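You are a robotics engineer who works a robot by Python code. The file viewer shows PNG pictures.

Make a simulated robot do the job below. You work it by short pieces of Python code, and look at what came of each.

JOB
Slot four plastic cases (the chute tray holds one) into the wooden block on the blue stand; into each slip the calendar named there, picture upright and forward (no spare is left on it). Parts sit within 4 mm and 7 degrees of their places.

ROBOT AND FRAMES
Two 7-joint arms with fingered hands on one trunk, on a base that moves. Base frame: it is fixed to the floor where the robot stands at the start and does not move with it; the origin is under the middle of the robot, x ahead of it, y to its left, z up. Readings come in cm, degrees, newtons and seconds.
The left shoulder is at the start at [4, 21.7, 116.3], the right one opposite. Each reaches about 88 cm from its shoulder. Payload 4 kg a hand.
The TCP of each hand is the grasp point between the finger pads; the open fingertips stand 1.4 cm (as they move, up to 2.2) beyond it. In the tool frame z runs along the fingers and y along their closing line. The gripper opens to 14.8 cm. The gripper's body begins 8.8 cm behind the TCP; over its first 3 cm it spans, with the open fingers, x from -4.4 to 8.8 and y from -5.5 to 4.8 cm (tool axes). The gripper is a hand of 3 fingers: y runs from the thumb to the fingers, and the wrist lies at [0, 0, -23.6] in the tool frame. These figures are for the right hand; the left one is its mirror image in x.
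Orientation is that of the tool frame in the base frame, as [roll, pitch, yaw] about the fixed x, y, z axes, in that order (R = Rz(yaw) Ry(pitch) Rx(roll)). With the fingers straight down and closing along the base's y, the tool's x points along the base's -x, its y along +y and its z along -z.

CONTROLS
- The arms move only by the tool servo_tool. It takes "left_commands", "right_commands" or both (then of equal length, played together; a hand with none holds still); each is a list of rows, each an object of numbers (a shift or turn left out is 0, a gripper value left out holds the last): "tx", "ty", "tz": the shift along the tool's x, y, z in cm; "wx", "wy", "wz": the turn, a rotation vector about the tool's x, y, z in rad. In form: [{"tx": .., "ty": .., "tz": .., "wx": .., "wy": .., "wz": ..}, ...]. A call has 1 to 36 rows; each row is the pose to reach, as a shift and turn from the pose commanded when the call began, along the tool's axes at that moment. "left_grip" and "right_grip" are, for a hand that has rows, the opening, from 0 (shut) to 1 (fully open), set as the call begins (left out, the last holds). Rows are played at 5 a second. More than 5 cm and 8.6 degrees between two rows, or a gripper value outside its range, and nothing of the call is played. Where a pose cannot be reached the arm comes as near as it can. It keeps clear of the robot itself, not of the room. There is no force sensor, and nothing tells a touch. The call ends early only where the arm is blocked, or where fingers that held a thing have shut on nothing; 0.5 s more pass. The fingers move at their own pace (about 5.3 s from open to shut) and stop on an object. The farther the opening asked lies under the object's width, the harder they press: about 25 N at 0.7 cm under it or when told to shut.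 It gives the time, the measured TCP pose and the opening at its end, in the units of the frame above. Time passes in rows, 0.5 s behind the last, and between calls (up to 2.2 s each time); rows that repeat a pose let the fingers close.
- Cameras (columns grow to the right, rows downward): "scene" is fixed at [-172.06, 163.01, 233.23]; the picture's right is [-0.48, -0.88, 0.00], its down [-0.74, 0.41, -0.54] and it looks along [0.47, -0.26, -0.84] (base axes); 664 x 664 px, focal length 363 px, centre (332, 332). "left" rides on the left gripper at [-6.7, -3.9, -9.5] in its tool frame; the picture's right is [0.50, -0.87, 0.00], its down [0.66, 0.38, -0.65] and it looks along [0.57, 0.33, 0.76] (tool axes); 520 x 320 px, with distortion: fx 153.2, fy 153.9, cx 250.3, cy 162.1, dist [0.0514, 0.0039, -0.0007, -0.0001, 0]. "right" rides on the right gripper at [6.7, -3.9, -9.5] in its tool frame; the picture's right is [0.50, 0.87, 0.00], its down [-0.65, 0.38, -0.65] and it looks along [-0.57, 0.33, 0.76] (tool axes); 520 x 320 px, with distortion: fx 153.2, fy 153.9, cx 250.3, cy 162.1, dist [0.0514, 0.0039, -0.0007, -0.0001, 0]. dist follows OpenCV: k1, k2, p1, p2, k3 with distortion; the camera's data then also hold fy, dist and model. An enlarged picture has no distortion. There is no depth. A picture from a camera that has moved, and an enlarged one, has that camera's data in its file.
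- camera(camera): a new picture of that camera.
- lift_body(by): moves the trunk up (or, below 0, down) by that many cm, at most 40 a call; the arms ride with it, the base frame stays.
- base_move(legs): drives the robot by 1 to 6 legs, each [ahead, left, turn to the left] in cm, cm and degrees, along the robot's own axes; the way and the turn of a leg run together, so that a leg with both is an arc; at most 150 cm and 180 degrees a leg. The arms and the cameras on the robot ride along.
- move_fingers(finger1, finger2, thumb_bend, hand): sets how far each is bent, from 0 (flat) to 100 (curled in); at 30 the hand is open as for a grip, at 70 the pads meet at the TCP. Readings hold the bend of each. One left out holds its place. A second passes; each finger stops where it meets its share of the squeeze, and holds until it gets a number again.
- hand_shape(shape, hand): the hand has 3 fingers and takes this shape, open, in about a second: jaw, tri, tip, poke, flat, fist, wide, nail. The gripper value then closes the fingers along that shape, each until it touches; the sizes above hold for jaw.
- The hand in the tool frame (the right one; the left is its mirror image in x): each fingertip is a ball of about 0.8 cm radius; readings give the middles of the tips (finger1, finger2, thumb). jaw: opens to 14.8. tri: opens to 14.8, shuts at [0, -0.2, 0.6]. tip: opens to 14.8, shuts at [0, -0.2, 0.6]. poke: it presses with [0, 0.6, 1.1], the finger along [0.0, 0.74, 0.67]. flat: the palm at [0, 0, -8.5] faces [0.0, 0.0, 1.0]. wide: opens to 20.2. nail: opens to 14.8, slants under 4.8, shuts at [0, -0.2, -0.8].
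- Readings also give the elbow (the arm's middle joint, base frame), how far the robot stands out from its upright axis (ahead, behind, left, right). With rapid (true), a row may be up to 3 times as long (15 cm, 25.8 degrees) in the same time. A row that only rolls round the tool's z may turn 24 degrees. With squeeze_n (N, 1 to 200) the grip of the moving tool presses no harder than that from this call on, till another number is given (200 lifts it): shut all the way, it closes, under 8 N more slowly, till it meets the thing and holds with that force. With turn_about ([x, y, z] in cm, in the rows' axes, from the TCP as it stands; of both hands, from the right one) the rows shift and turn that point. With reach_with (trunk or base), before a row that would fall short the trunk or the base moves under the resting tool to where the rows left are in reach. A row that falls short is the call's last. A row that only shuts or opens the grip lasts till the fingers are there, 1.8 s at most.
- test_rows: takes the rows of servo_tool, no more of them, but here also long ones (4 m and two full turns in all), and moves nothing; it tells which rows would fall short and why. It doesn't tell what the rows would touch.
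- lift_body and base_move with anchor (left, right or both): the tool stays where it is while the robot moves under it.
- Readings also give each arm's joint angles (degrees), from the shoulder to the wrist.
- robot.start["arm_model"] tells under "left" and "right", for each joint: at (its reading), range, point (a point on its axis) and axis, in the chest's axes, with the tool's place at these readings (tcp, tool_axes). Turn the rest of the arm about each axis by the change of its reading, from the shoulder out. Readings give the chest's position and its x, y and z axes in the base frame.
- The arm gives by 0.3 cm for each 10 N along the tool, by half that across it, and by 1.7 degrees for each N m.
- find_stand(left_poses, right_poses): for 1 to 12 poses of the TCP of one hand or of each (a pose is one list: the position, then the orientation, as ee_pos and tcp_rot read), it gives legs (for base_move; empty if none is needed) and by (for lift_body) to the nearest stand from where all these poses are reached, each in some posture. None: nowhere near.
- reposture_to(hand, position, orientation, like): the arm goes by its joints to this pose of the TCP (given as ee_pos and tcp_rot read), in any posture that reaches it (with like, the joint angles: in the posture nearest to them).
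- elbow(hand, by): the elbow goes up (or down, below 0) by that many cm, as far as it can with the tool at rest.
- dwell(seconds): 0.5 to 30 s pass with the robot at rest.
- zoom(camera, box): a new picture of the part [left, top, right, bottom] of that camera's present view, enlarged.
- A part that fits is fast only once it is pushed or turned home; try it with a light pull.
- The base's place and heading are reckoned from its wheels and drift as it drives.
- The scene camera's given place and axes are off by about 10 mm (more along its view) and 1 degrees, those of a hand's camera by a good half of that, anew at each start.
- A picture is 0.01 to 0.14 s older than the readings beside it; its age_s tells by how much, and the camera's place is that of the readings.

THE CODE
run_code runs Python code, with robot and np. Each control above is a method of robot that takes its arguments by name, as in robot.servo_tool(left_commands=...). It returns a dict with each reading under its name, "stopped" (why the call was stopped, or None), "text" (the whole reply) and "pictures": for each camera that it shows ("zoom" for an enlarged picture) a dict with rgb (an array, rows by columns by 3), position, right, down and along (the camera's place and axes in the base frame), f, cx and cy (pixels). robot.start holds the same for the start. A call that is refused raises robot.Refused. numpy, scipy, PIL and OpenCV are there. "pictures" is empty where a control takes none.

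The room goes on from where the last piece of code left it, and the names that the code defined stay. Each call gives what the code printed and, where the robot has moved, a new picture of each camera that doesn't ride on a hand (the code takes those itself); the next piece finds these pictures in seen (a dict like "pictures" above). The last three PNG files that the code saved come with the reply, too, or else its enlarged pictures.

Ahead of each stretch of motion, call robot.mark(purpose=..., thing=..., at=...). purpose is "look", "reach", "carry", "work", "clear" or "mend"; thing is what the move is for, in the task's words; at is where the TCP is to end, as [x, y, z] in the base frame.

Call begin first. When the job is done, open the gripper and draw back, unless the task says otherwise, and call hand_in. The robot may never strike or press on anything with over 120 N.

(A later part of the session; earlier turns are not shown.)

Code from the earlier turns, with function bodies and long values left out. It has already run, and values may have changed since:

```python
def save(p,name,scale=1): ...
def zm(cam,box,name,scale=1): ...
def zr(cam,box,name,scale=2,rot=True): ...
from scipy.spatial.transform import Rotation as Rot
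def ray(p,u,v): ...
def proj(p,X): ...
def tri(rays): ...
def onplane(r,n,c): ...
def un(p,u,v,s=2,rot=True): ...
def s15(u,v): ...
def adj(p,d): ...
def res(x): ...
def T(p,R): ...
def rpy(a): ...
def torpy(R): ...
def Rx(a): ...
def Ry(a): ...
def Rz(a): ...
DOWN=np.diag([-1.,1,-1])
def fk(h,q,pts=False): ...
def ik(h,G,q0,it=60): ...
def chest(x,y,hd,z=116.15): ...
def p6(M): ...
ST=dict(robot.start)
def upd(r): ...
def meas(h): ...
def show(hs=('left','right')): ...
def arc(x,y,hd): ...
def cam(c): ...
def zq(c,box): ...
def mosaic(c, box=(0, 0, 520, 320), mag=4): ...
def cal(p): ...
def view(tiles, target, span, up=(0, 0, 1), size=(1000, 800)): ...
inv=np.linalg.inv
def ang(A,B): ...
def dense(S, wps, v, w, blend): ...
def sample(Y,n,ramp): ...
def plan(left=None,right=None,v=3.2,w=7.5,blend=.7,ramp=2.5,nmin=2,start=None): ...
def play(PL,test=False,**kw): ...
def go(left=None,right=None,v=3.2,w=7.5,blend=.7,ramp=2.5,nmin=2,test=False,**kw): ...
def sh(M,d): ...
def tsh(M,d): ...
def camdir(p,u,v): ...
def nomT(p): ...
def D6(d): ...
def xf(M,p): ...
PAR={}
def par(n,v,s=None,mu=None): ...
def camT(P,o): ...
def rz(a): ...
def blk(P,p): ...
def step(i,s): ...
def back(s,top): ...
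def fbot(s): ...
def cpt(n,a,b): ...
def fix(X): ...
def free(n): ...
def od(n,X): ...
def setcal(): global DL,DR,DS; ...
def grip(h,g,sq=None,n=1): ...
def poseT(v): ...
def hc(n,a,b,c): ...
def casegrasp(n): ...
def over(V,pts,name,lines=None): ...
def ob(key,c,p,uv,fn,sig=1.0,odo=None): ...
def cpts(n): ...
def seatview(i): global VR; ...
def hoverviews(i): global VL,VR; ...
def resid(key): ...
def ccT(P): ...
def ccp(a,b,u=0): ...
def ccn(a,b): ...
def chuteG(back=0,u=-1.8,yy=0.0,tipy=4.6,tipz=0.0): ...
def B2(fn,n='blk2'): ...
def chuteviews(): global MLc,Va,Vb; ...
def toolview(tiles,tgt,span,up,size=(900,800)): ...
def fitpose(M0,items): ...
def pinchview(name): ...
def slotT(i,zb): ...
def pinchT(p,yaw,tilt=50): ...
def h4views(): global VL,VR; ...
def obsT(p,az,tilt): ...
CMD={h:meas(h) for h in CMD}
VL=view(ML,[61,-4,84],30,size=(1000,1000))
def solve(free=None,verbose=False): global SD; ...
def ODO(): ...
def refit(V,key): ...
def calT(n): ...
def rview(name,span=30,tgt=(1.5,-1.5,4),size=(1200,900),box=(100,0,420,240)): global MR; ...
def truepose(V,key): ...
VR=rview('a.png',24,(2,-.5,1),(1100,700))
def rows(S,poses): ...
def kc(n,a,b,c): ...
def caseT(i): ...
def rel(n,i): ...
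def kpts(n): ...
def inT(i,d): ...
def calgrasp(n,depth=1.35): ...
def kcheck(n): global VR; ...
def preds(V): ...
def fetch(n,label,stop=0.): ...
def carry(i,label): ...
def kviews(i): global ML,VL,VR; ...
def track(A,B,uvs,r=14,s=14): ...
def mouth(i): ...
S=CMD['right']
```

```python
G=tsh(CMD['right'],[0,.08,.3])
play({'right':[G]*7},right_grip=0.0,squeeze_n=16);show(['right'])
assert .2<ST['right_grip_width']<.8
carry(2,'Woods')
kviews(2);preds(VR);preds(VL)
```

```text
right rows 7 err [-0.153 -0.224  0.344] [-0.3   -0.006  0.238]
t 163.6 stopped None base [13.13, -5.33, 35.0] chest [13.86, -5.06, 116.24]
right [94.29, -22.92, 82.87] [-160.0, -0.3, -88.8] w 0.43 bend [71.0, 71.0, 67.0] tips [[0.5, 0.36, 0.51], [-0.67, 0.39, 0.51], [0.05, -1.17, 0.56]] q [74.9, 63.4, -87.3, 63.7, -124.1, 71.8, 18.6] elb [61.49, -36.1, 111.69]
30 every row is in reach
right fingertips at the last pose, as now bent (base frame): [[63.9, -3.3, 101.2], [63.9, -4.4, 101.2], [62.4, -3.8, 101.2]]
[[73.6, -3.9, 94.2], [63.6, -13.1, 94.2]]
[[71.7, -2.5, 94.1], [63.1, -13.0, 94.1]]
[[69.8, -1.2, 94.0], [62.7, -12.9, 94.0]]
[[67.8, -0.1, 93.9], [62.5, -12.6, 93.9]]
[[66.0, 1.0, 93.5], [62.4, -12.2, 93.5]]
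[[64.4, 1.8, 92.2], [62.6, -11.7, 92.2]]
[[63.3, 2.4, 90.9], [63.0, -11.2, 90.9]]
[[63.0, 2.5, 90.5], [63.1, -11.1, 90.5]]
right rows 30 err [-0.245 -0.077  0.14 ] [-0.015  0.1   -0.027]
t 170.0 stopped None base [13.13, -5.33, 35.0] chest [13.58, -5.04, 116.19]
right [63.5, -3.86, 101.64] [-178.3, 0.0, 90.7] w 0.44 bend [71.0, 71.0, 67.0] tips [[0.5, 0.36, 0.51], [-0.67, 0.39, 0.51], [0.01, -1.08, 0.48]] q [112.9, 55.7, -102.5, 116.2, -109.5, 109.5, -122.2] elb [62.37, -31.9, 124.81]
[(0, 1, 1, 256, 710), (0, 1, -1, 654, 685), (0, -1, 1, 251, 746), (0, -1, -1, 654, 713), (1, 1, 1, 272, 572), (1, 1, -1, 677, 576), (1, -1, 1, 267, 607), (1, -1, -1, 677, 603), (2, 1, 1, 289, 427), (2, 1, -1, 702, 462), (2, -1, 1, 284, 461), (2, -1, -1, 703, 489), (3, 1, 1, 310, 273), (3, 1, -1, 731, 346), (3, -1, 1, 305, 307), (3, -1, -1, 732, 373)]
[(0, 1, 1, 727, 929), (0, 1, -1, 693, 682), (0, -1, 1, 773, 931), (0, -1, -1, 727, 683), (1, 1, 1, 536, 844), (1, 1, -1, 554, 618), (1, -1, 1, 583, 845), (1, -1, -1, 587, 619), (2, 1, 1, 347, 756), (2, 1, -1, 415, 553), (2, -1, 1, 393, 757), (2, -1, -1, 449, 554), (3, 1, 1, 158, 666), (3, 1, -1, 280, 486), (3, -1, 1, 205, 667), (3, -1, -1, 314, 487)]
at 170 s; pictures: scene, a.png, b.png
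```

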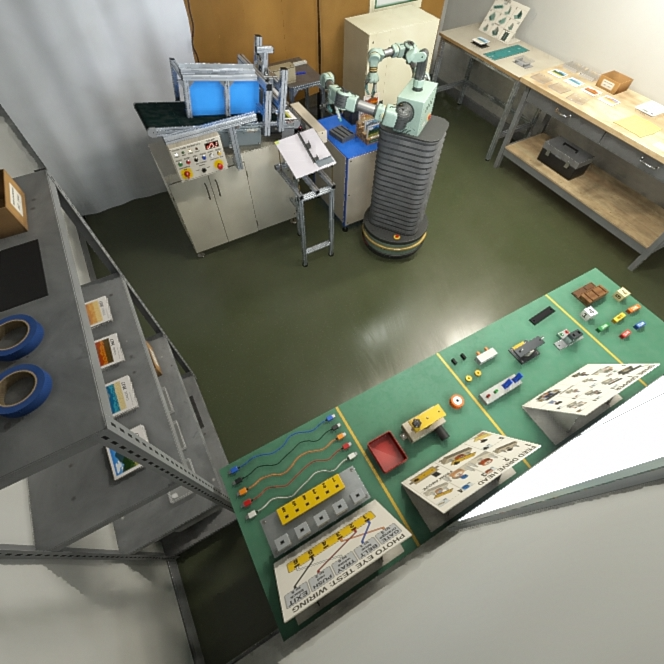

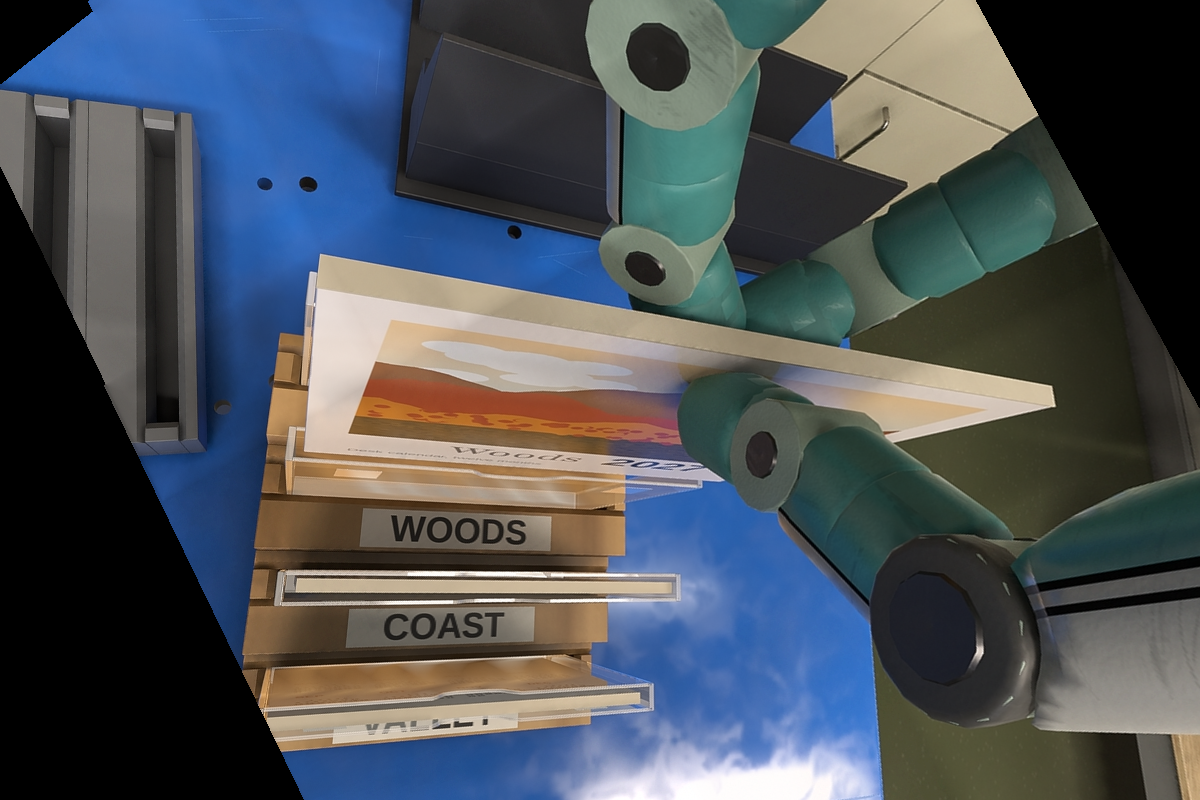

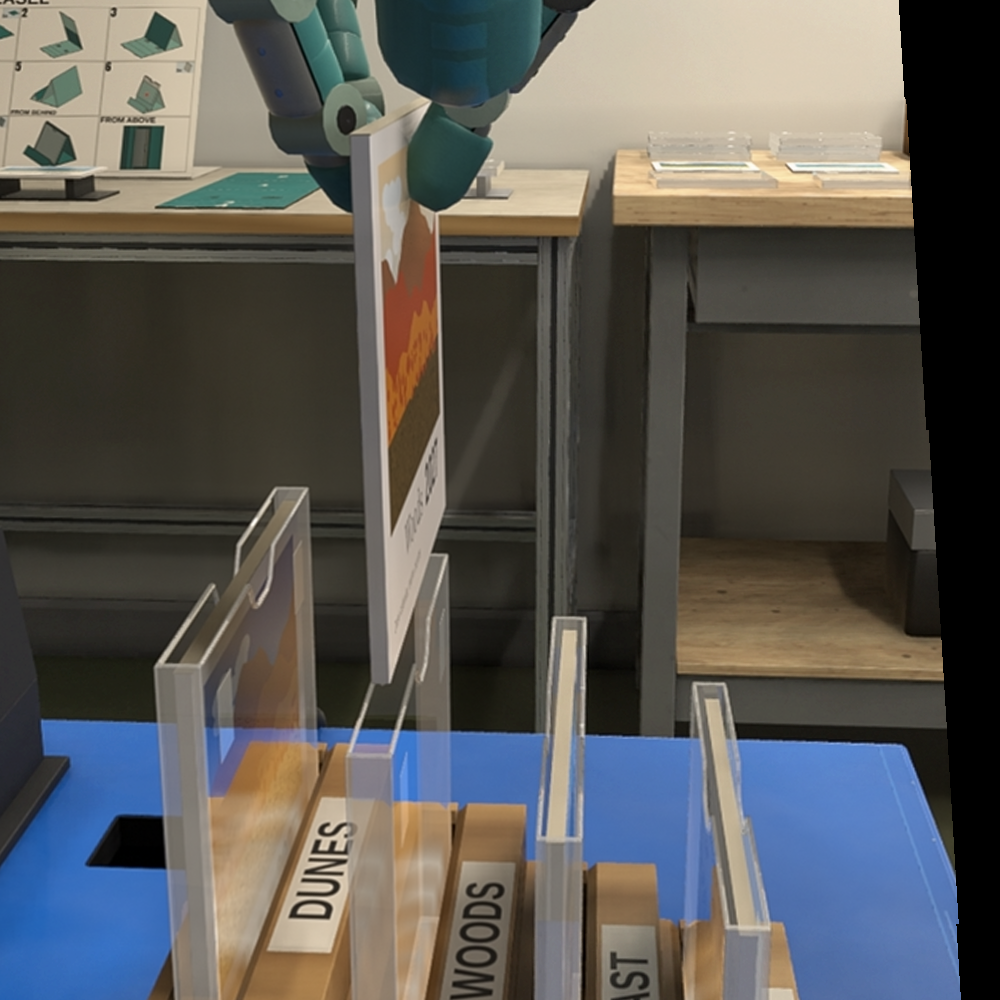

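```python
par('v2',[63.1,-4.2,102.5,0,1,.5])
for uv,fn in [((320,254),kc('v2',1,1,0)),((317,288),kc('v2',-1,1,0)),((1052,386),kc('v2',1,-1,0)),((1056,406),kc('v2',-1,-1,0)),((304,451),kc('v2',-1,1,1)),((289,426),hc('t2',1,1,0)),((284,461),hc('t2',-1,1,0)),((703,488),hc('t2',-1,-1,0)),((278,570),hc('u1c',1,1,0)),((274,606),hc('u1c',-1,1,0)),((680,574),hc('u1c',1,-1,0)),((681,601),hc('u1c',-1,-1,0)),((653,683),hc('t0',1,-1,0)),((654,710),hc('t0',-1,-1,0)),((254,548),B2(step(2,1))),((624,555),B2(step(2,-1))),((243,655),B2(step(1,1))),((607,642),B2(step(1,-1))),((280,333),B2(back(1,1))),((907,188),free('panR'))]: ob('R27','right',VR,uv,fn,1.,'odo2')
for uv,fn in [((350,135),kc('v2',1,1,0)),((369,135),kc('v2',-1,1,0)),((371,683),kc('v2',1,1,1)),((390,684),kc('v2',-1,1,1)),((446,503),kc('v2',-1,-1,1)),((691,683),hc('t0',1,-1,0)),((726,683),hc('t0',-1,-1,0)),((724,929),hc('t0',1,1,0)),((771,930),hc('t0',-1,1,0)),((536,840),hc('u1c',1,1,0)),((583,841),hc('u1c',-1,1,0)),((553,616),hc('u1c',1,-1,0)),((587,617),hc('u1c',-1,-1,0)),((346,756),hc('t2',1,1,0)),((392,757),hc('t2',-1,1,0)),((448,554),hc('t2',-1,-1,0)),((526,805),B2(step(2,-1))),((655,865),B2(step(1,-1))),((783,924),B2(step(0,-1)))]: ob('L27','left',VL,uv,fn,1.,'odo2')
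solve();e=max(resid('R27'),resid('L27'))
for k in ['v2','t2']: print(k,PAR[k])
rel('v2',2)
assert e<2.8
# keep the lean as it hangs; mend only the place of the foot, the turn about the upright and the roll
v=PAR['v2'];Rn=Rot.from_rotvec(np.radians([0,v[4],PAR['t2'][5]])).as_matrix()
tgt=T(caseT(2)[:3,3]+[0,0,.5]+Rn@[0,0,PAR['kd'][2]],Rn)
G=inv(ODO())@tgt@inv(poseT(v))@ODO()@CMD['right'];print(G[:3,3]-CMD['right'][:3,3])
go(right=[(G,.35)],ramp=1);show(['right']);mouth(2)
```

```text
R27 [0.6, 1.1, 0.2, 0.3, 0.5, 0.3, 0.9, 0.7, 1.0, 0.1, 0.0, 0.4, 0.3, 0.9, 0.4, 0.7, 0.9, 0.6, 0.1, 0.8]
L27 [0.9, 1.2, 0.0, 0.8, 0.9, 1.3, 0.0, 1.1, 0.7, 0.5, 1.0, 0.8, 0.5, 0.5, 0.3, 0.6, 0.5, 0.3, 0.5]
v2 [ 63.058  -4.21  102.66   -0.486   0.791   0.495]
t2 [63.136 -4.183 89.298 -0.032  0.009  0.614]
in case frame [[-0.089  6.783 13.304]
 [-0.117 -6.836 13.419]
 [-0.23   6.684  1.523]
 [-0.258 -6.935  1.638]]
[ 0.24   0.04  -1.081]
right rows 5 err [-0.095 -0.017 -0.009] [-0.502  0.095 -0.142]
t 171.6 stopped None base [13.13, -5.33, 35.0] chest [13.57, -5.05, 116.19]
right [63.89, -3.76, 100.41] [-178.3, 0.0, 90.7] w 0.44 bend [71.0, 71.0, 67.0] tips [[0.5, 0.36, 0.51], [-0.67, 0.39, 0.51], [0.01, -1.08, 0.48]] q [111.5, 55.7, -102.8, 116.0, -110.2, 108.2, -121.7] elb [63.19, -31.99, 124.12]
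at 172 s; pictures: scene, b.png, a.png
```

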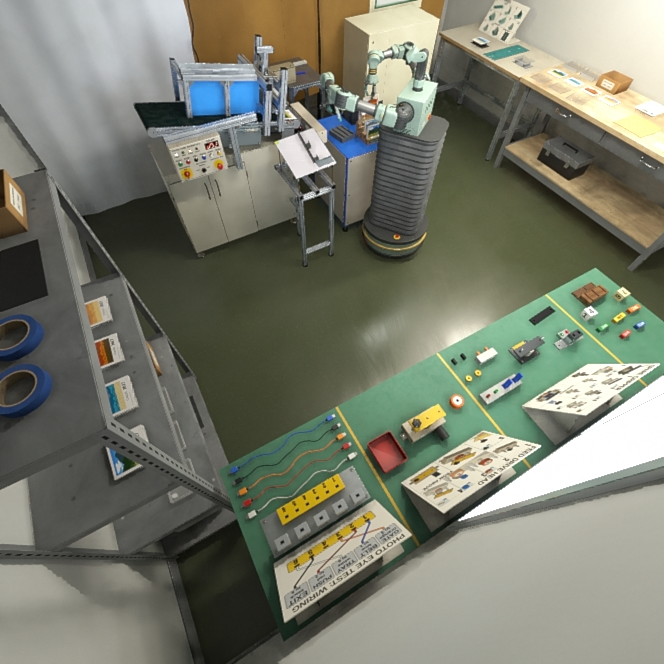

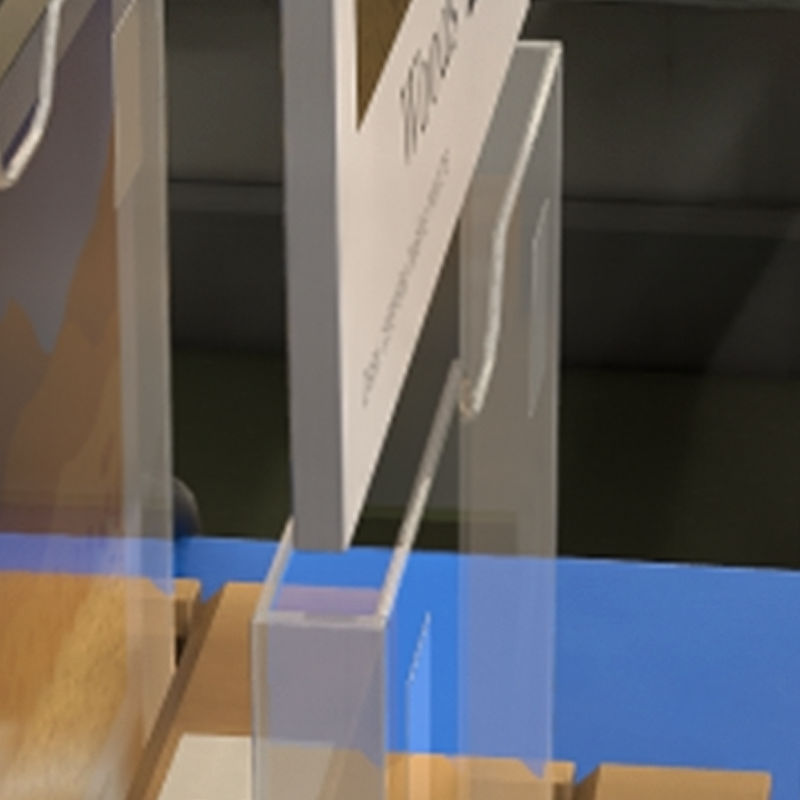

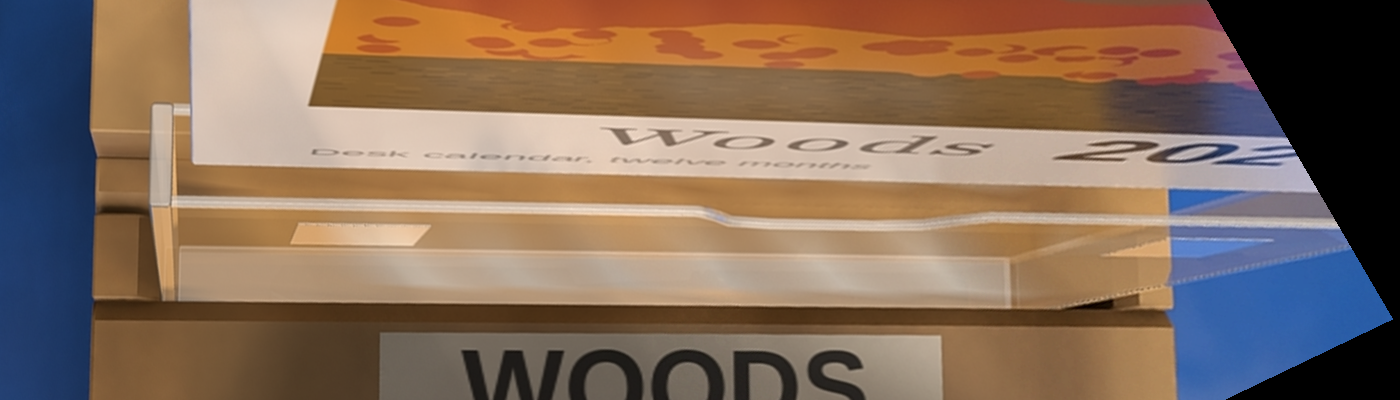

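```python
go(right=[(sh(CMD['right'],[-.02,.05,-.3]),.3),(sh(CMD['right'],[-.03,.05,-1.5]),.5)],ramp=1);show(['right'])
mouth(2)
```

```text
right rows 5 err [-0.185  0.043  0.171] [-0.502  0.095 -0.142]
t 173.0 stopped None base [13.13, -5.33, 35.0] chest [13.57, -5.04, 116.19]
right [63.77, -3.65, 99.09] [-178.3, 0.0, 90.7] w 0.44 bend [71.0, 71.0, 67.0] tips [[0.5, 0.36, 0.51], [-0.67, 0.39, 0.51], [0.01, -1.08, 0.48]] q [109.6, 55.8, -103.1, 116.6, -111.1, 106.4, -120.4] elb [62.75, -31.96, 123.45]
at 173 s; pictures: scene, b.png, a.png
```

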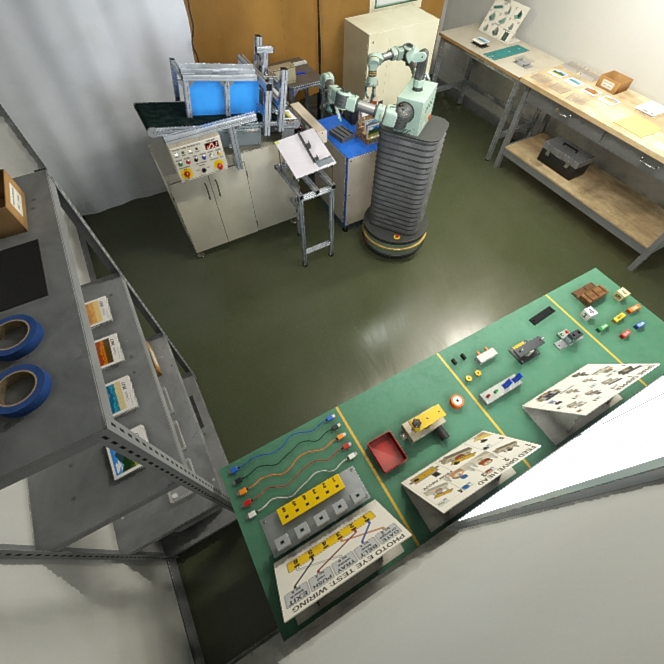

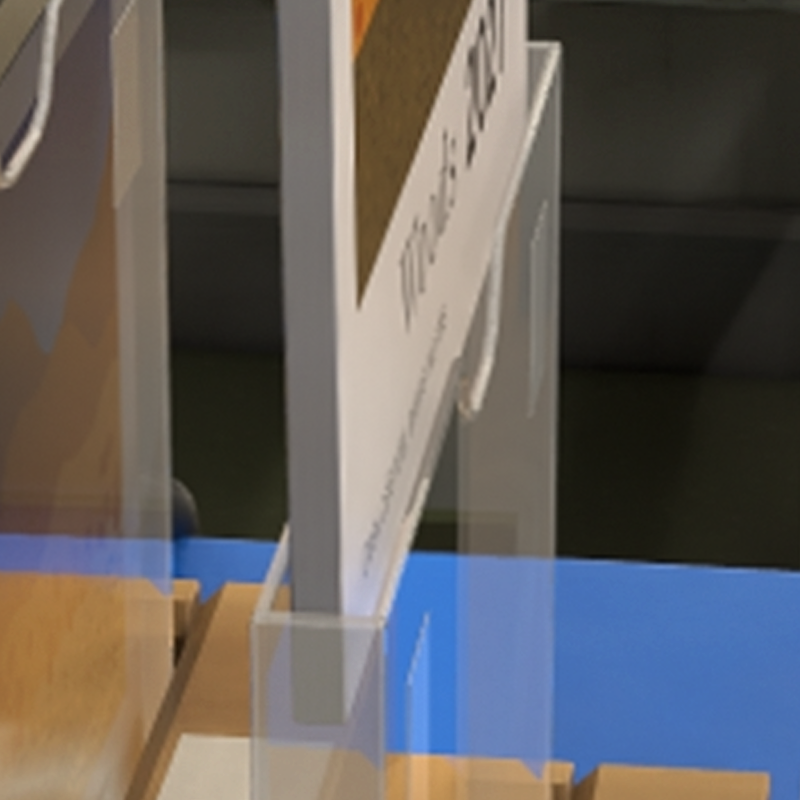

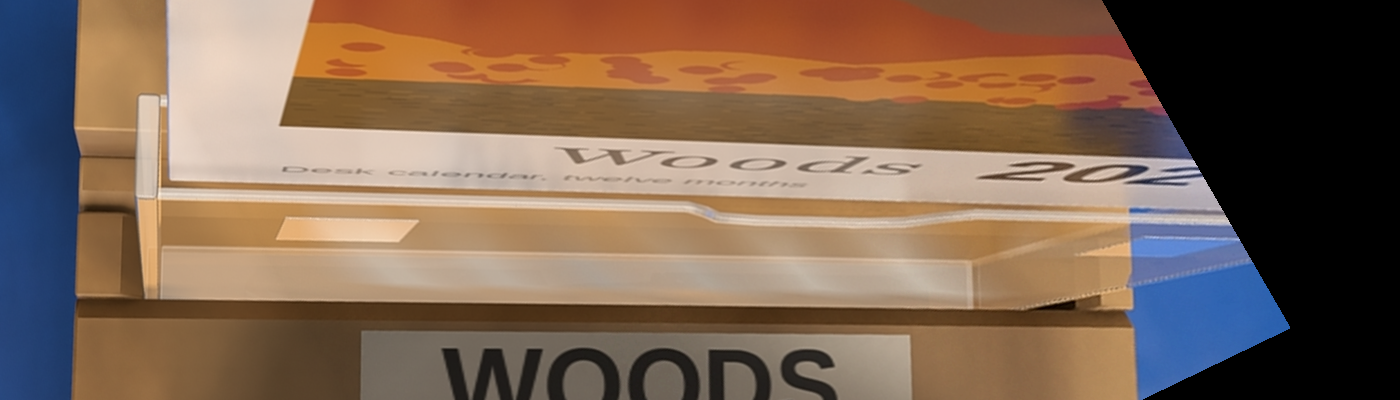

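```python
S=CMD['right']
go(right=[(sh(S,[-.18,-.06,-8.6]),1.5)],ramp=2);show(['right'])
robot.mark(purpose='clear',thing='Woods calendar',at=[61,-24,105])
grip('right',.18)
kviews(2)
```

```text
right rows 8 err [-0.165 -0.067  0.321] [-0.001  0.002 -0.143]
t 175.1 stopped None base [13.13, -5.33, 35.0] chest [13.57, -5.05, 116.19]
right [63.61, -3.82, 90.64] [-178.4, -0.5, 90.7] w 0.44 bend [71.0, 71.0, 67.0] tips [[0.5, 0.36, 0.51], [-0.67, 0.39, 0.51], [0.01, -1.08, 0.48]] q [98.5, 56.7, -105.0, 118.4, -117.4, 96.1, -114.1] elb [63.6, -31.75, 119.01]
grip err [-0.155 -0.067  0.361] [-0.001  0.002 -0.143]
t 176.3 stopped None base [13.13, -5.33, 35.0] chest [13.57, -5.04, 116.19]
right [63.62, -3.82, 90.68] [-178.4, -0.5, 90.7] w 2.73 bend [63.0, 63.0, 62.0] tips [[1.82, 1.1, 0.66], [-1.78, 1.02, 0.56], [0.03, -2.25, 0.61]] q [98.5, 56.7, -104.9, 118.4, -117.4, 96.1, -114.2] elb [63.6, -31.75, 119.01]
at 176 s; pictures: scene, a.png, b.png
```

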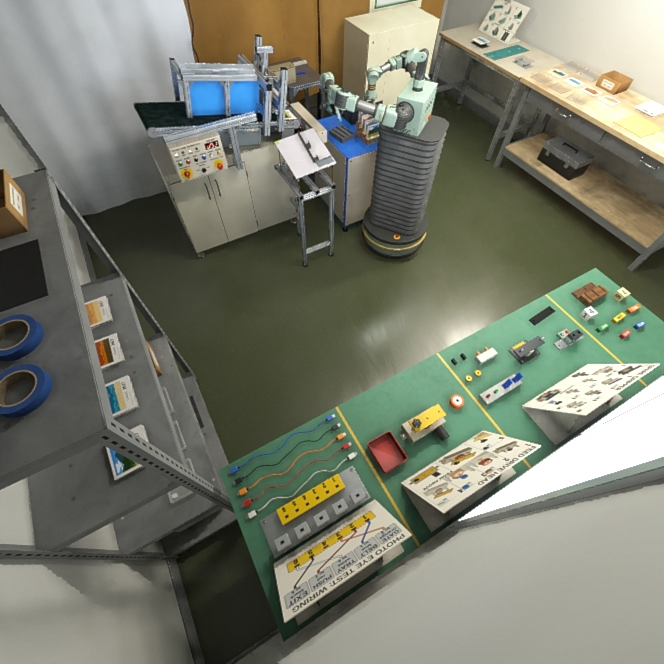

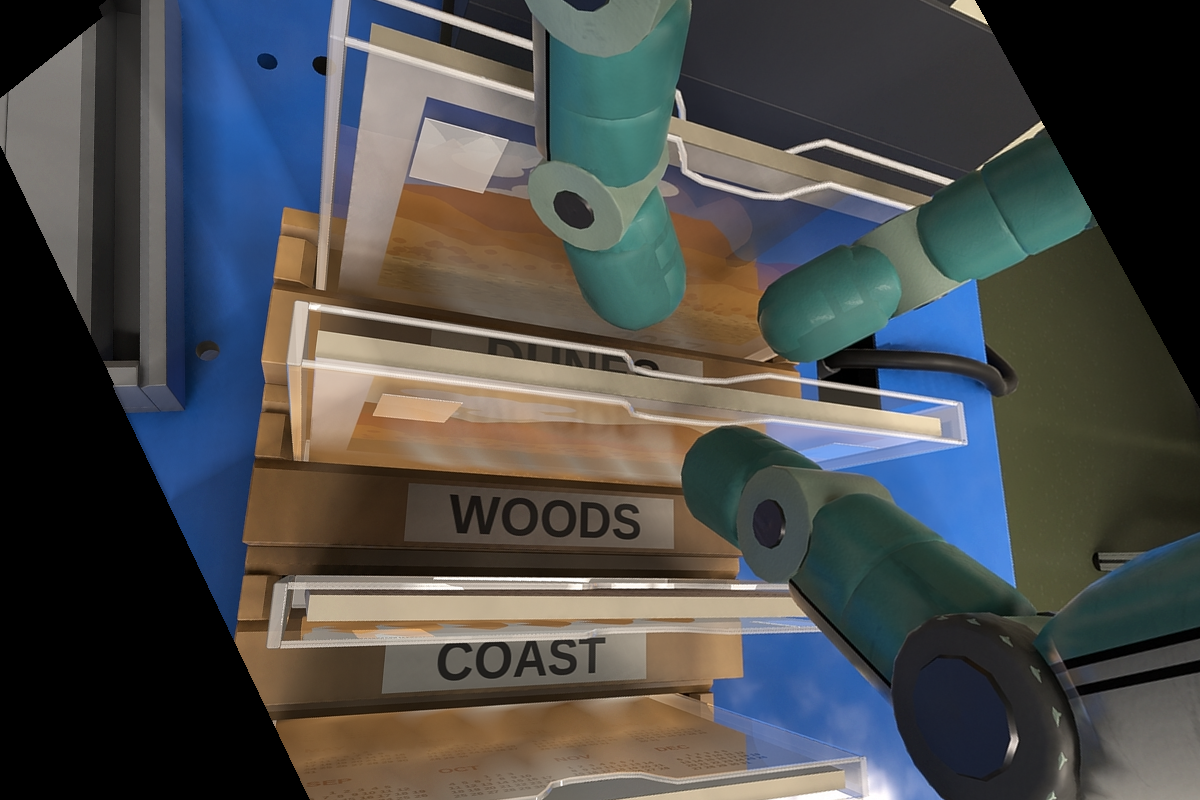

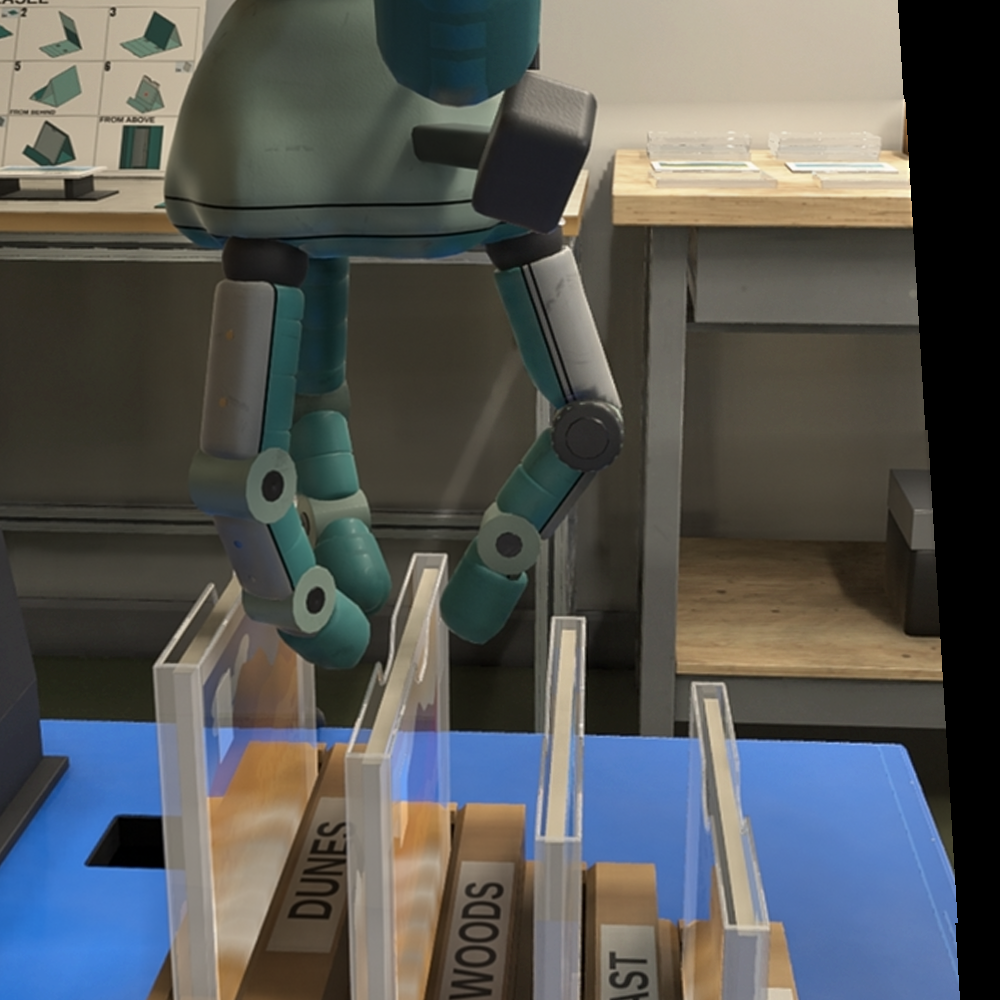

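```python
S=CMD['right']
go(right=[(sh(S,[-.4,0,6]),2.2)],ramp=1.5)
VRf=rview('a.png',30,(2,-1.5,6),(1200,900))
G=T([60,-24,106],Rz(265)@DOWN)
r=go(right=[G],test=True);assert 'every row is in reach' in r['text']
go(right=[G],v=2.0,right_grip=1.0);show()
ML=mosaic('left',(200,90,300,230),7)
VL=view(ML,[61,-4,84],27,size=(1000,1000));save(VL,'b.png')
save(zq('scene',[325,90,395,160]),'c.png',1.4)
```

```text
right rows 5 err [-0.135  0.013  0.231] [-0.001  0.002 -0.143]
10 every row is in reach
right fingertips at the last pose, as now bent (base frame): [[61.1, -22.3, 105.6], [60.7, -25.9, 105.6], [57.7, -23.8, 105.6]]
right rows 14 err [-0.34  0.16  0.22] [-0.108 -0.091 -0.1  ]
t 180.8 stopped None base [13.13, -5.32, 35.0] chest [13.6, -5.15, 116.31]
left [58.7, 26.2, 100.06] [166.7, -21.4, -51.8] w 12.81 bend [15.0, 15.0, 35.0] tips [[-8.6, 4.92, -0.32], [8.54, 5.03, -0.26], [-0.04, -6.53, 0.4]] q [100.5, 14.6, -100.2, 65.3, -82.5, 94.8, 19.1] elb [29.75, 40.23, 122.12]
right [59.66, -23.84, 106.22] [179.9, 0.1, 84.9] w 14.73 bend [30.0, 30.0, 30.0] tips [[6.96, 4.14, 0.65], [-7.03, 4.1, 0.58], [0.02, -8.24, 0.64]] q [132.7, 87.9, -102.4, 130.2, -126.9, 145.8, -152.4] elb [52.46, -48.53, 118.6]
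at 181 s; pictures: scene, a.png, b.png, c.png
```

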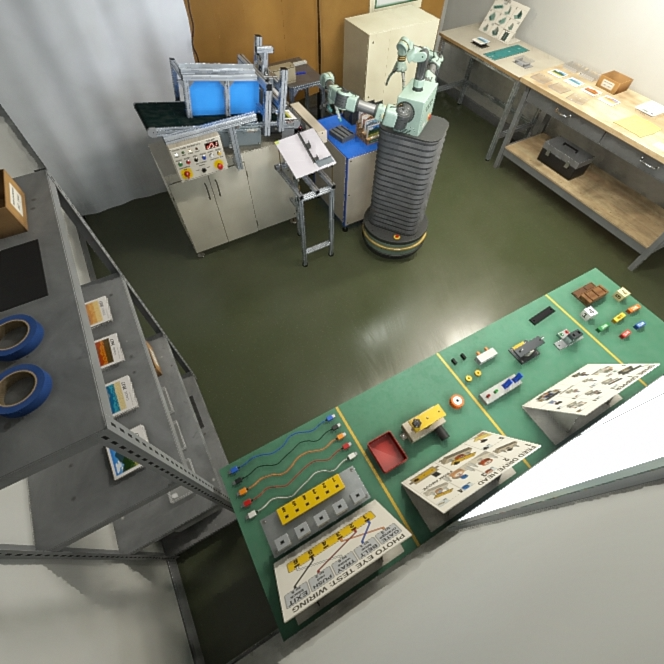

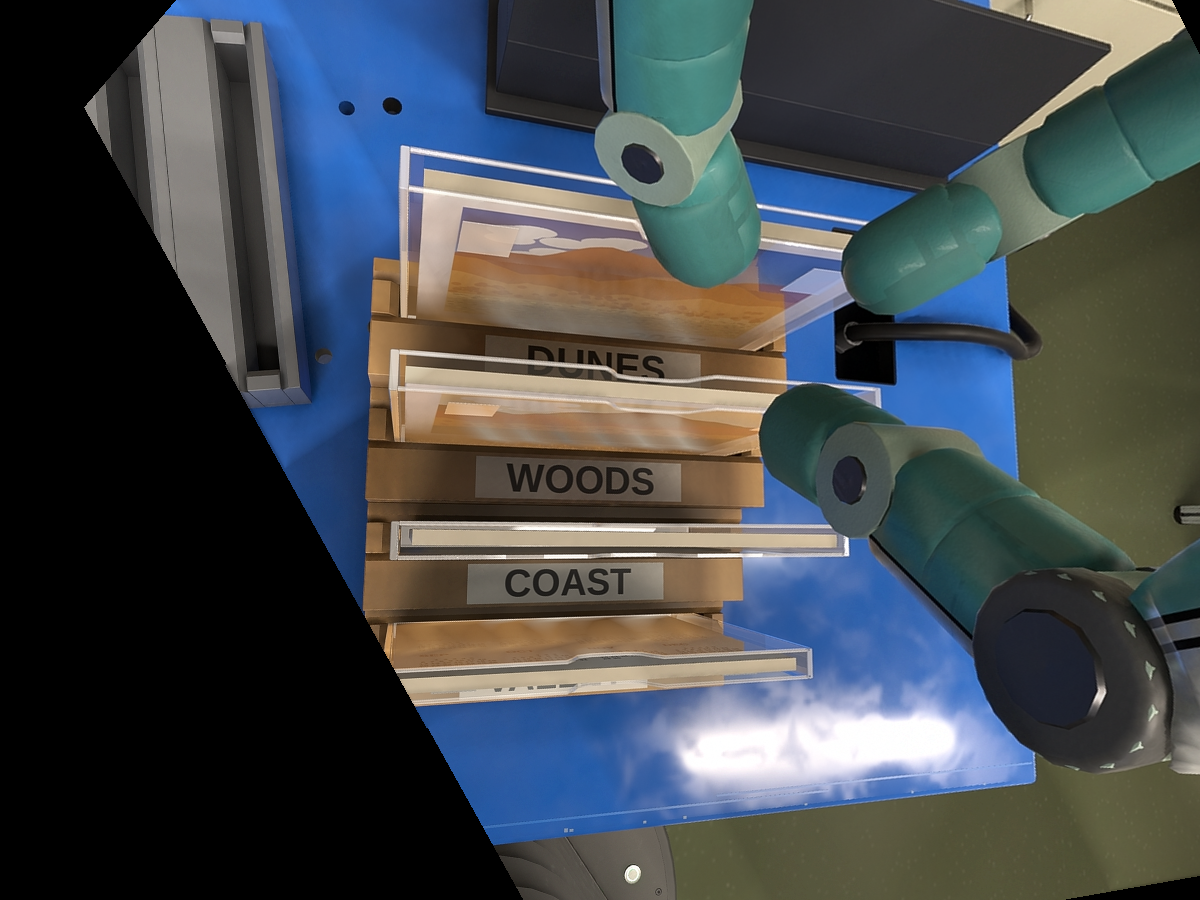

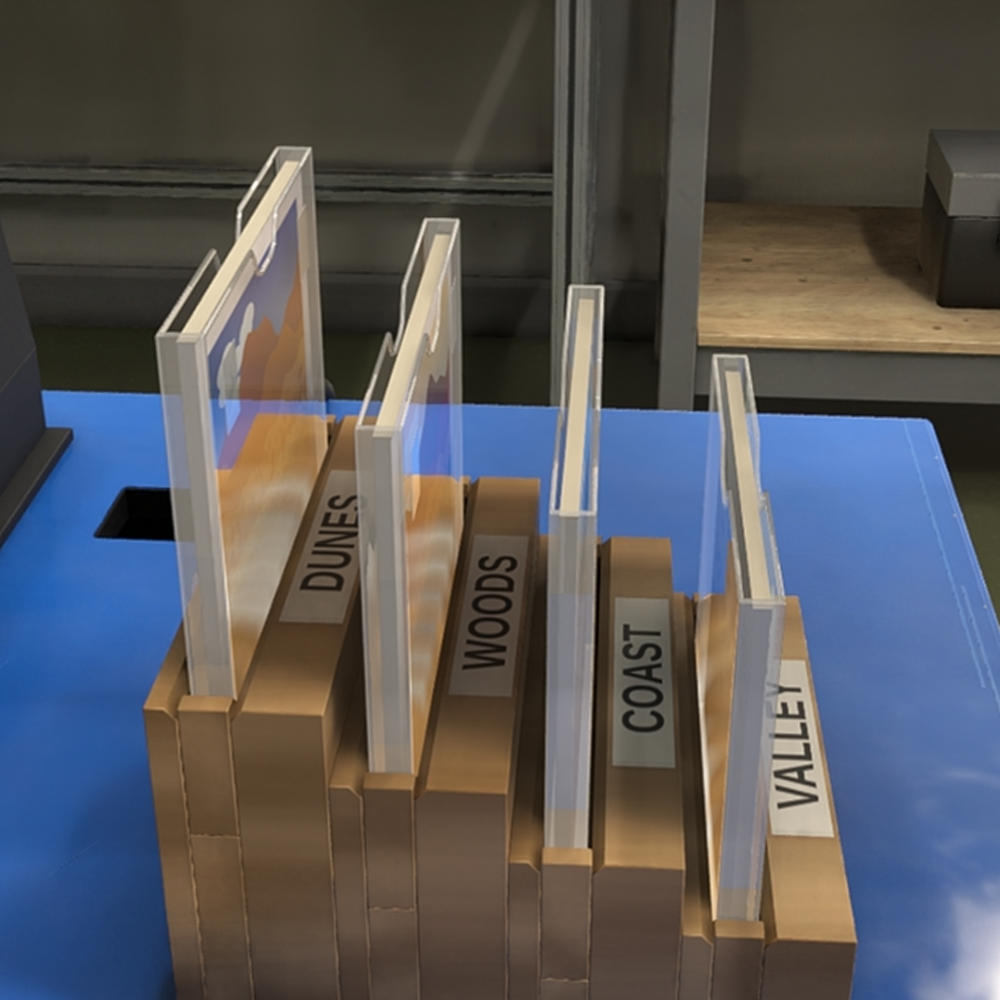

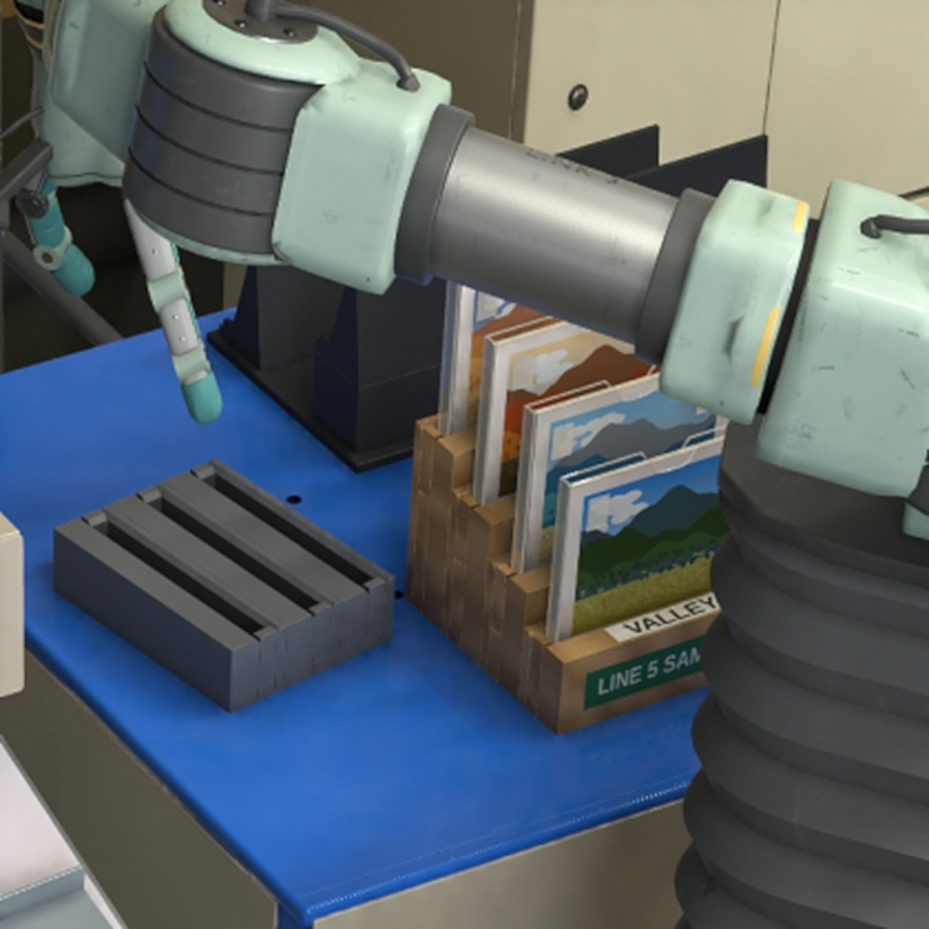

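```python
for i in range(4): par('f%d'%i,PAR['t%d'%i].copy())
for uv,fn in [((156,334),hc('f3',1,1,0)),((205,335),hc('f3',-1,1,0)),((276,146),hc('f3',1,-1,0)),((312,147),hc('f3',-1,-1,0)),((355,427),hc('f2',1,1,0)),((403,428),hc('f2',-1,1,0)),((424,218),hc('f2',1,-1,0)),((460,218),hc('f2',-1,-1,0)),((549,513),hc('f1',1,1,0)),((597,514),hc('f1',-1,1,0)),((569,285),hc('f1',1,-1,0)),((605,285),hc('f1',-1,-1,0)),((739,601),hc('f0',1,1,0)),((785,602),hc('f0',-1,1,0)),((712,354),hc('f0',1,-1,0)),((748,355),hc('f0',-1,-1,0)),((143,707),B2(back(1,1))),((321,714),B2(step(3,1))),((505,794),B2(step(2,1))),((684,869),B2(step(1,1))),((857,943),B2(step(0,1))),((539,479),B2(step(2,-1))),((669,538),B2(step(1,-1))),((798,597),B2(step(0,-1)))]: ob('L30','left',VL,uv,fn,1.,'odo2')
for uv,fn in [((401,145),hc('f3',1,1,0)),((400,187),hc('f3',-1,1,0)),((391,349),hc('f2',1,1,0)),((389,390),hc('f2',-1,1,0)),((880,389),hc('f2',1,-1,0)),((392,521),hc('f1',1,1,0)),((390,559),hc('f1',-1,1,0)),((849,556),hc('f1',-1,-1,0)),((812,647),hc('f0',1,-1,0)),((813,678),hc('f0',-1,-1,0)),((373,258),B2(back(1,1))),((365,500),B2(step(2,1))),((763,507),B2(step(2,-1))),((743,600),B2(step(1,-1))),((724,686),B2(step(0,-1)))]: ob('R30','right',VRf,uv,fn,1.,'odo2')
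solve();resid('L30');resid('R30')
WL,WR=refit(VL,'L30'),refit(VRf,'R30')
for i in range(4):
    top=B2(step(i,1))(PAR)[2];s=slotT(i,0)[:3,3];f=PAR['f%d'%i]
    print(i,'top off slot xy',f[:2]-s[:2],'height over step',round(f[2]-top,2),'yaw',round(f[5]-PAR['blk2'][3],2))
for i,a,b in [(3,(177,339),(425,168)),(2,(372,436),(406,366)),(1,(579,299),(836,535)),(0,(724,371),(797,658))]:
    X,e=tri([ray(WL,*a),ray(WR,*b)]);print('calendar corner in case',i,X-PAR['f%d'%i][:3],e)
save(zq('scene',[160,90,320,200]),'a.png',1.4)
```

```text
L30 [0.2, 0.7, 0.2, 0.2, 0.2, 0.1, 0.6, 0.3, 0.1, 0.8, 0.1, 0.7, 0.4, 0.4, 0.2, 0.8, 0.3, 0.9, 1.3, 0.6, 0.7, 1.0, 0.8, 0.5]
R30 [0.3, 1.2, 0.2, 0.1, 1.0, 0.2, 0.9, 0.7, 0.7, 0.2, 0.5, 1.2, 0.9, 0.4, 0.7]
0 top off slot xy [-0.011  0.056] height over step 8.81 yaw -0.09
1 top off slot xy [ 0.039 -0.082] height over step 8.8 yaw 0.03
2 top off slot xy [0.014 0.085] height over step 8.81 yaw 0.09
3 top off slot xy [-0.005  0.008] height over step 8.79 yaw 0.31
calendar corner in case 3 [ 0.127  6.648 -0.318] [0.01, 0.01]
calendar corner in case 2 [ 0.134  6.811 -0.378] [0.01, 0.01]
calendar corner in case 1 [ 0.268 -6.962 -0.348] [0.01, 0.01]
calendar corner in case 0 [ 0.194 -6.789 -0.369] [0.02, 0.02]
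at 181 s; pictures: a.png
```

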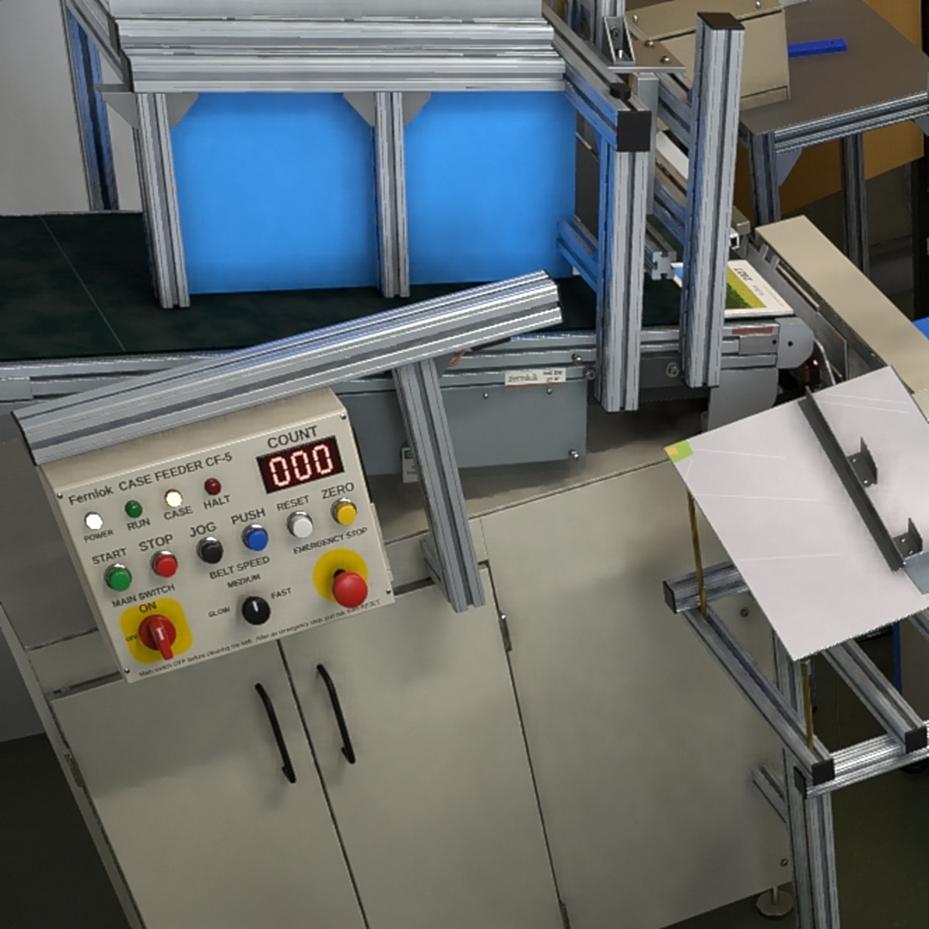

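Request:
hand_in()

```text
Handed in.
```

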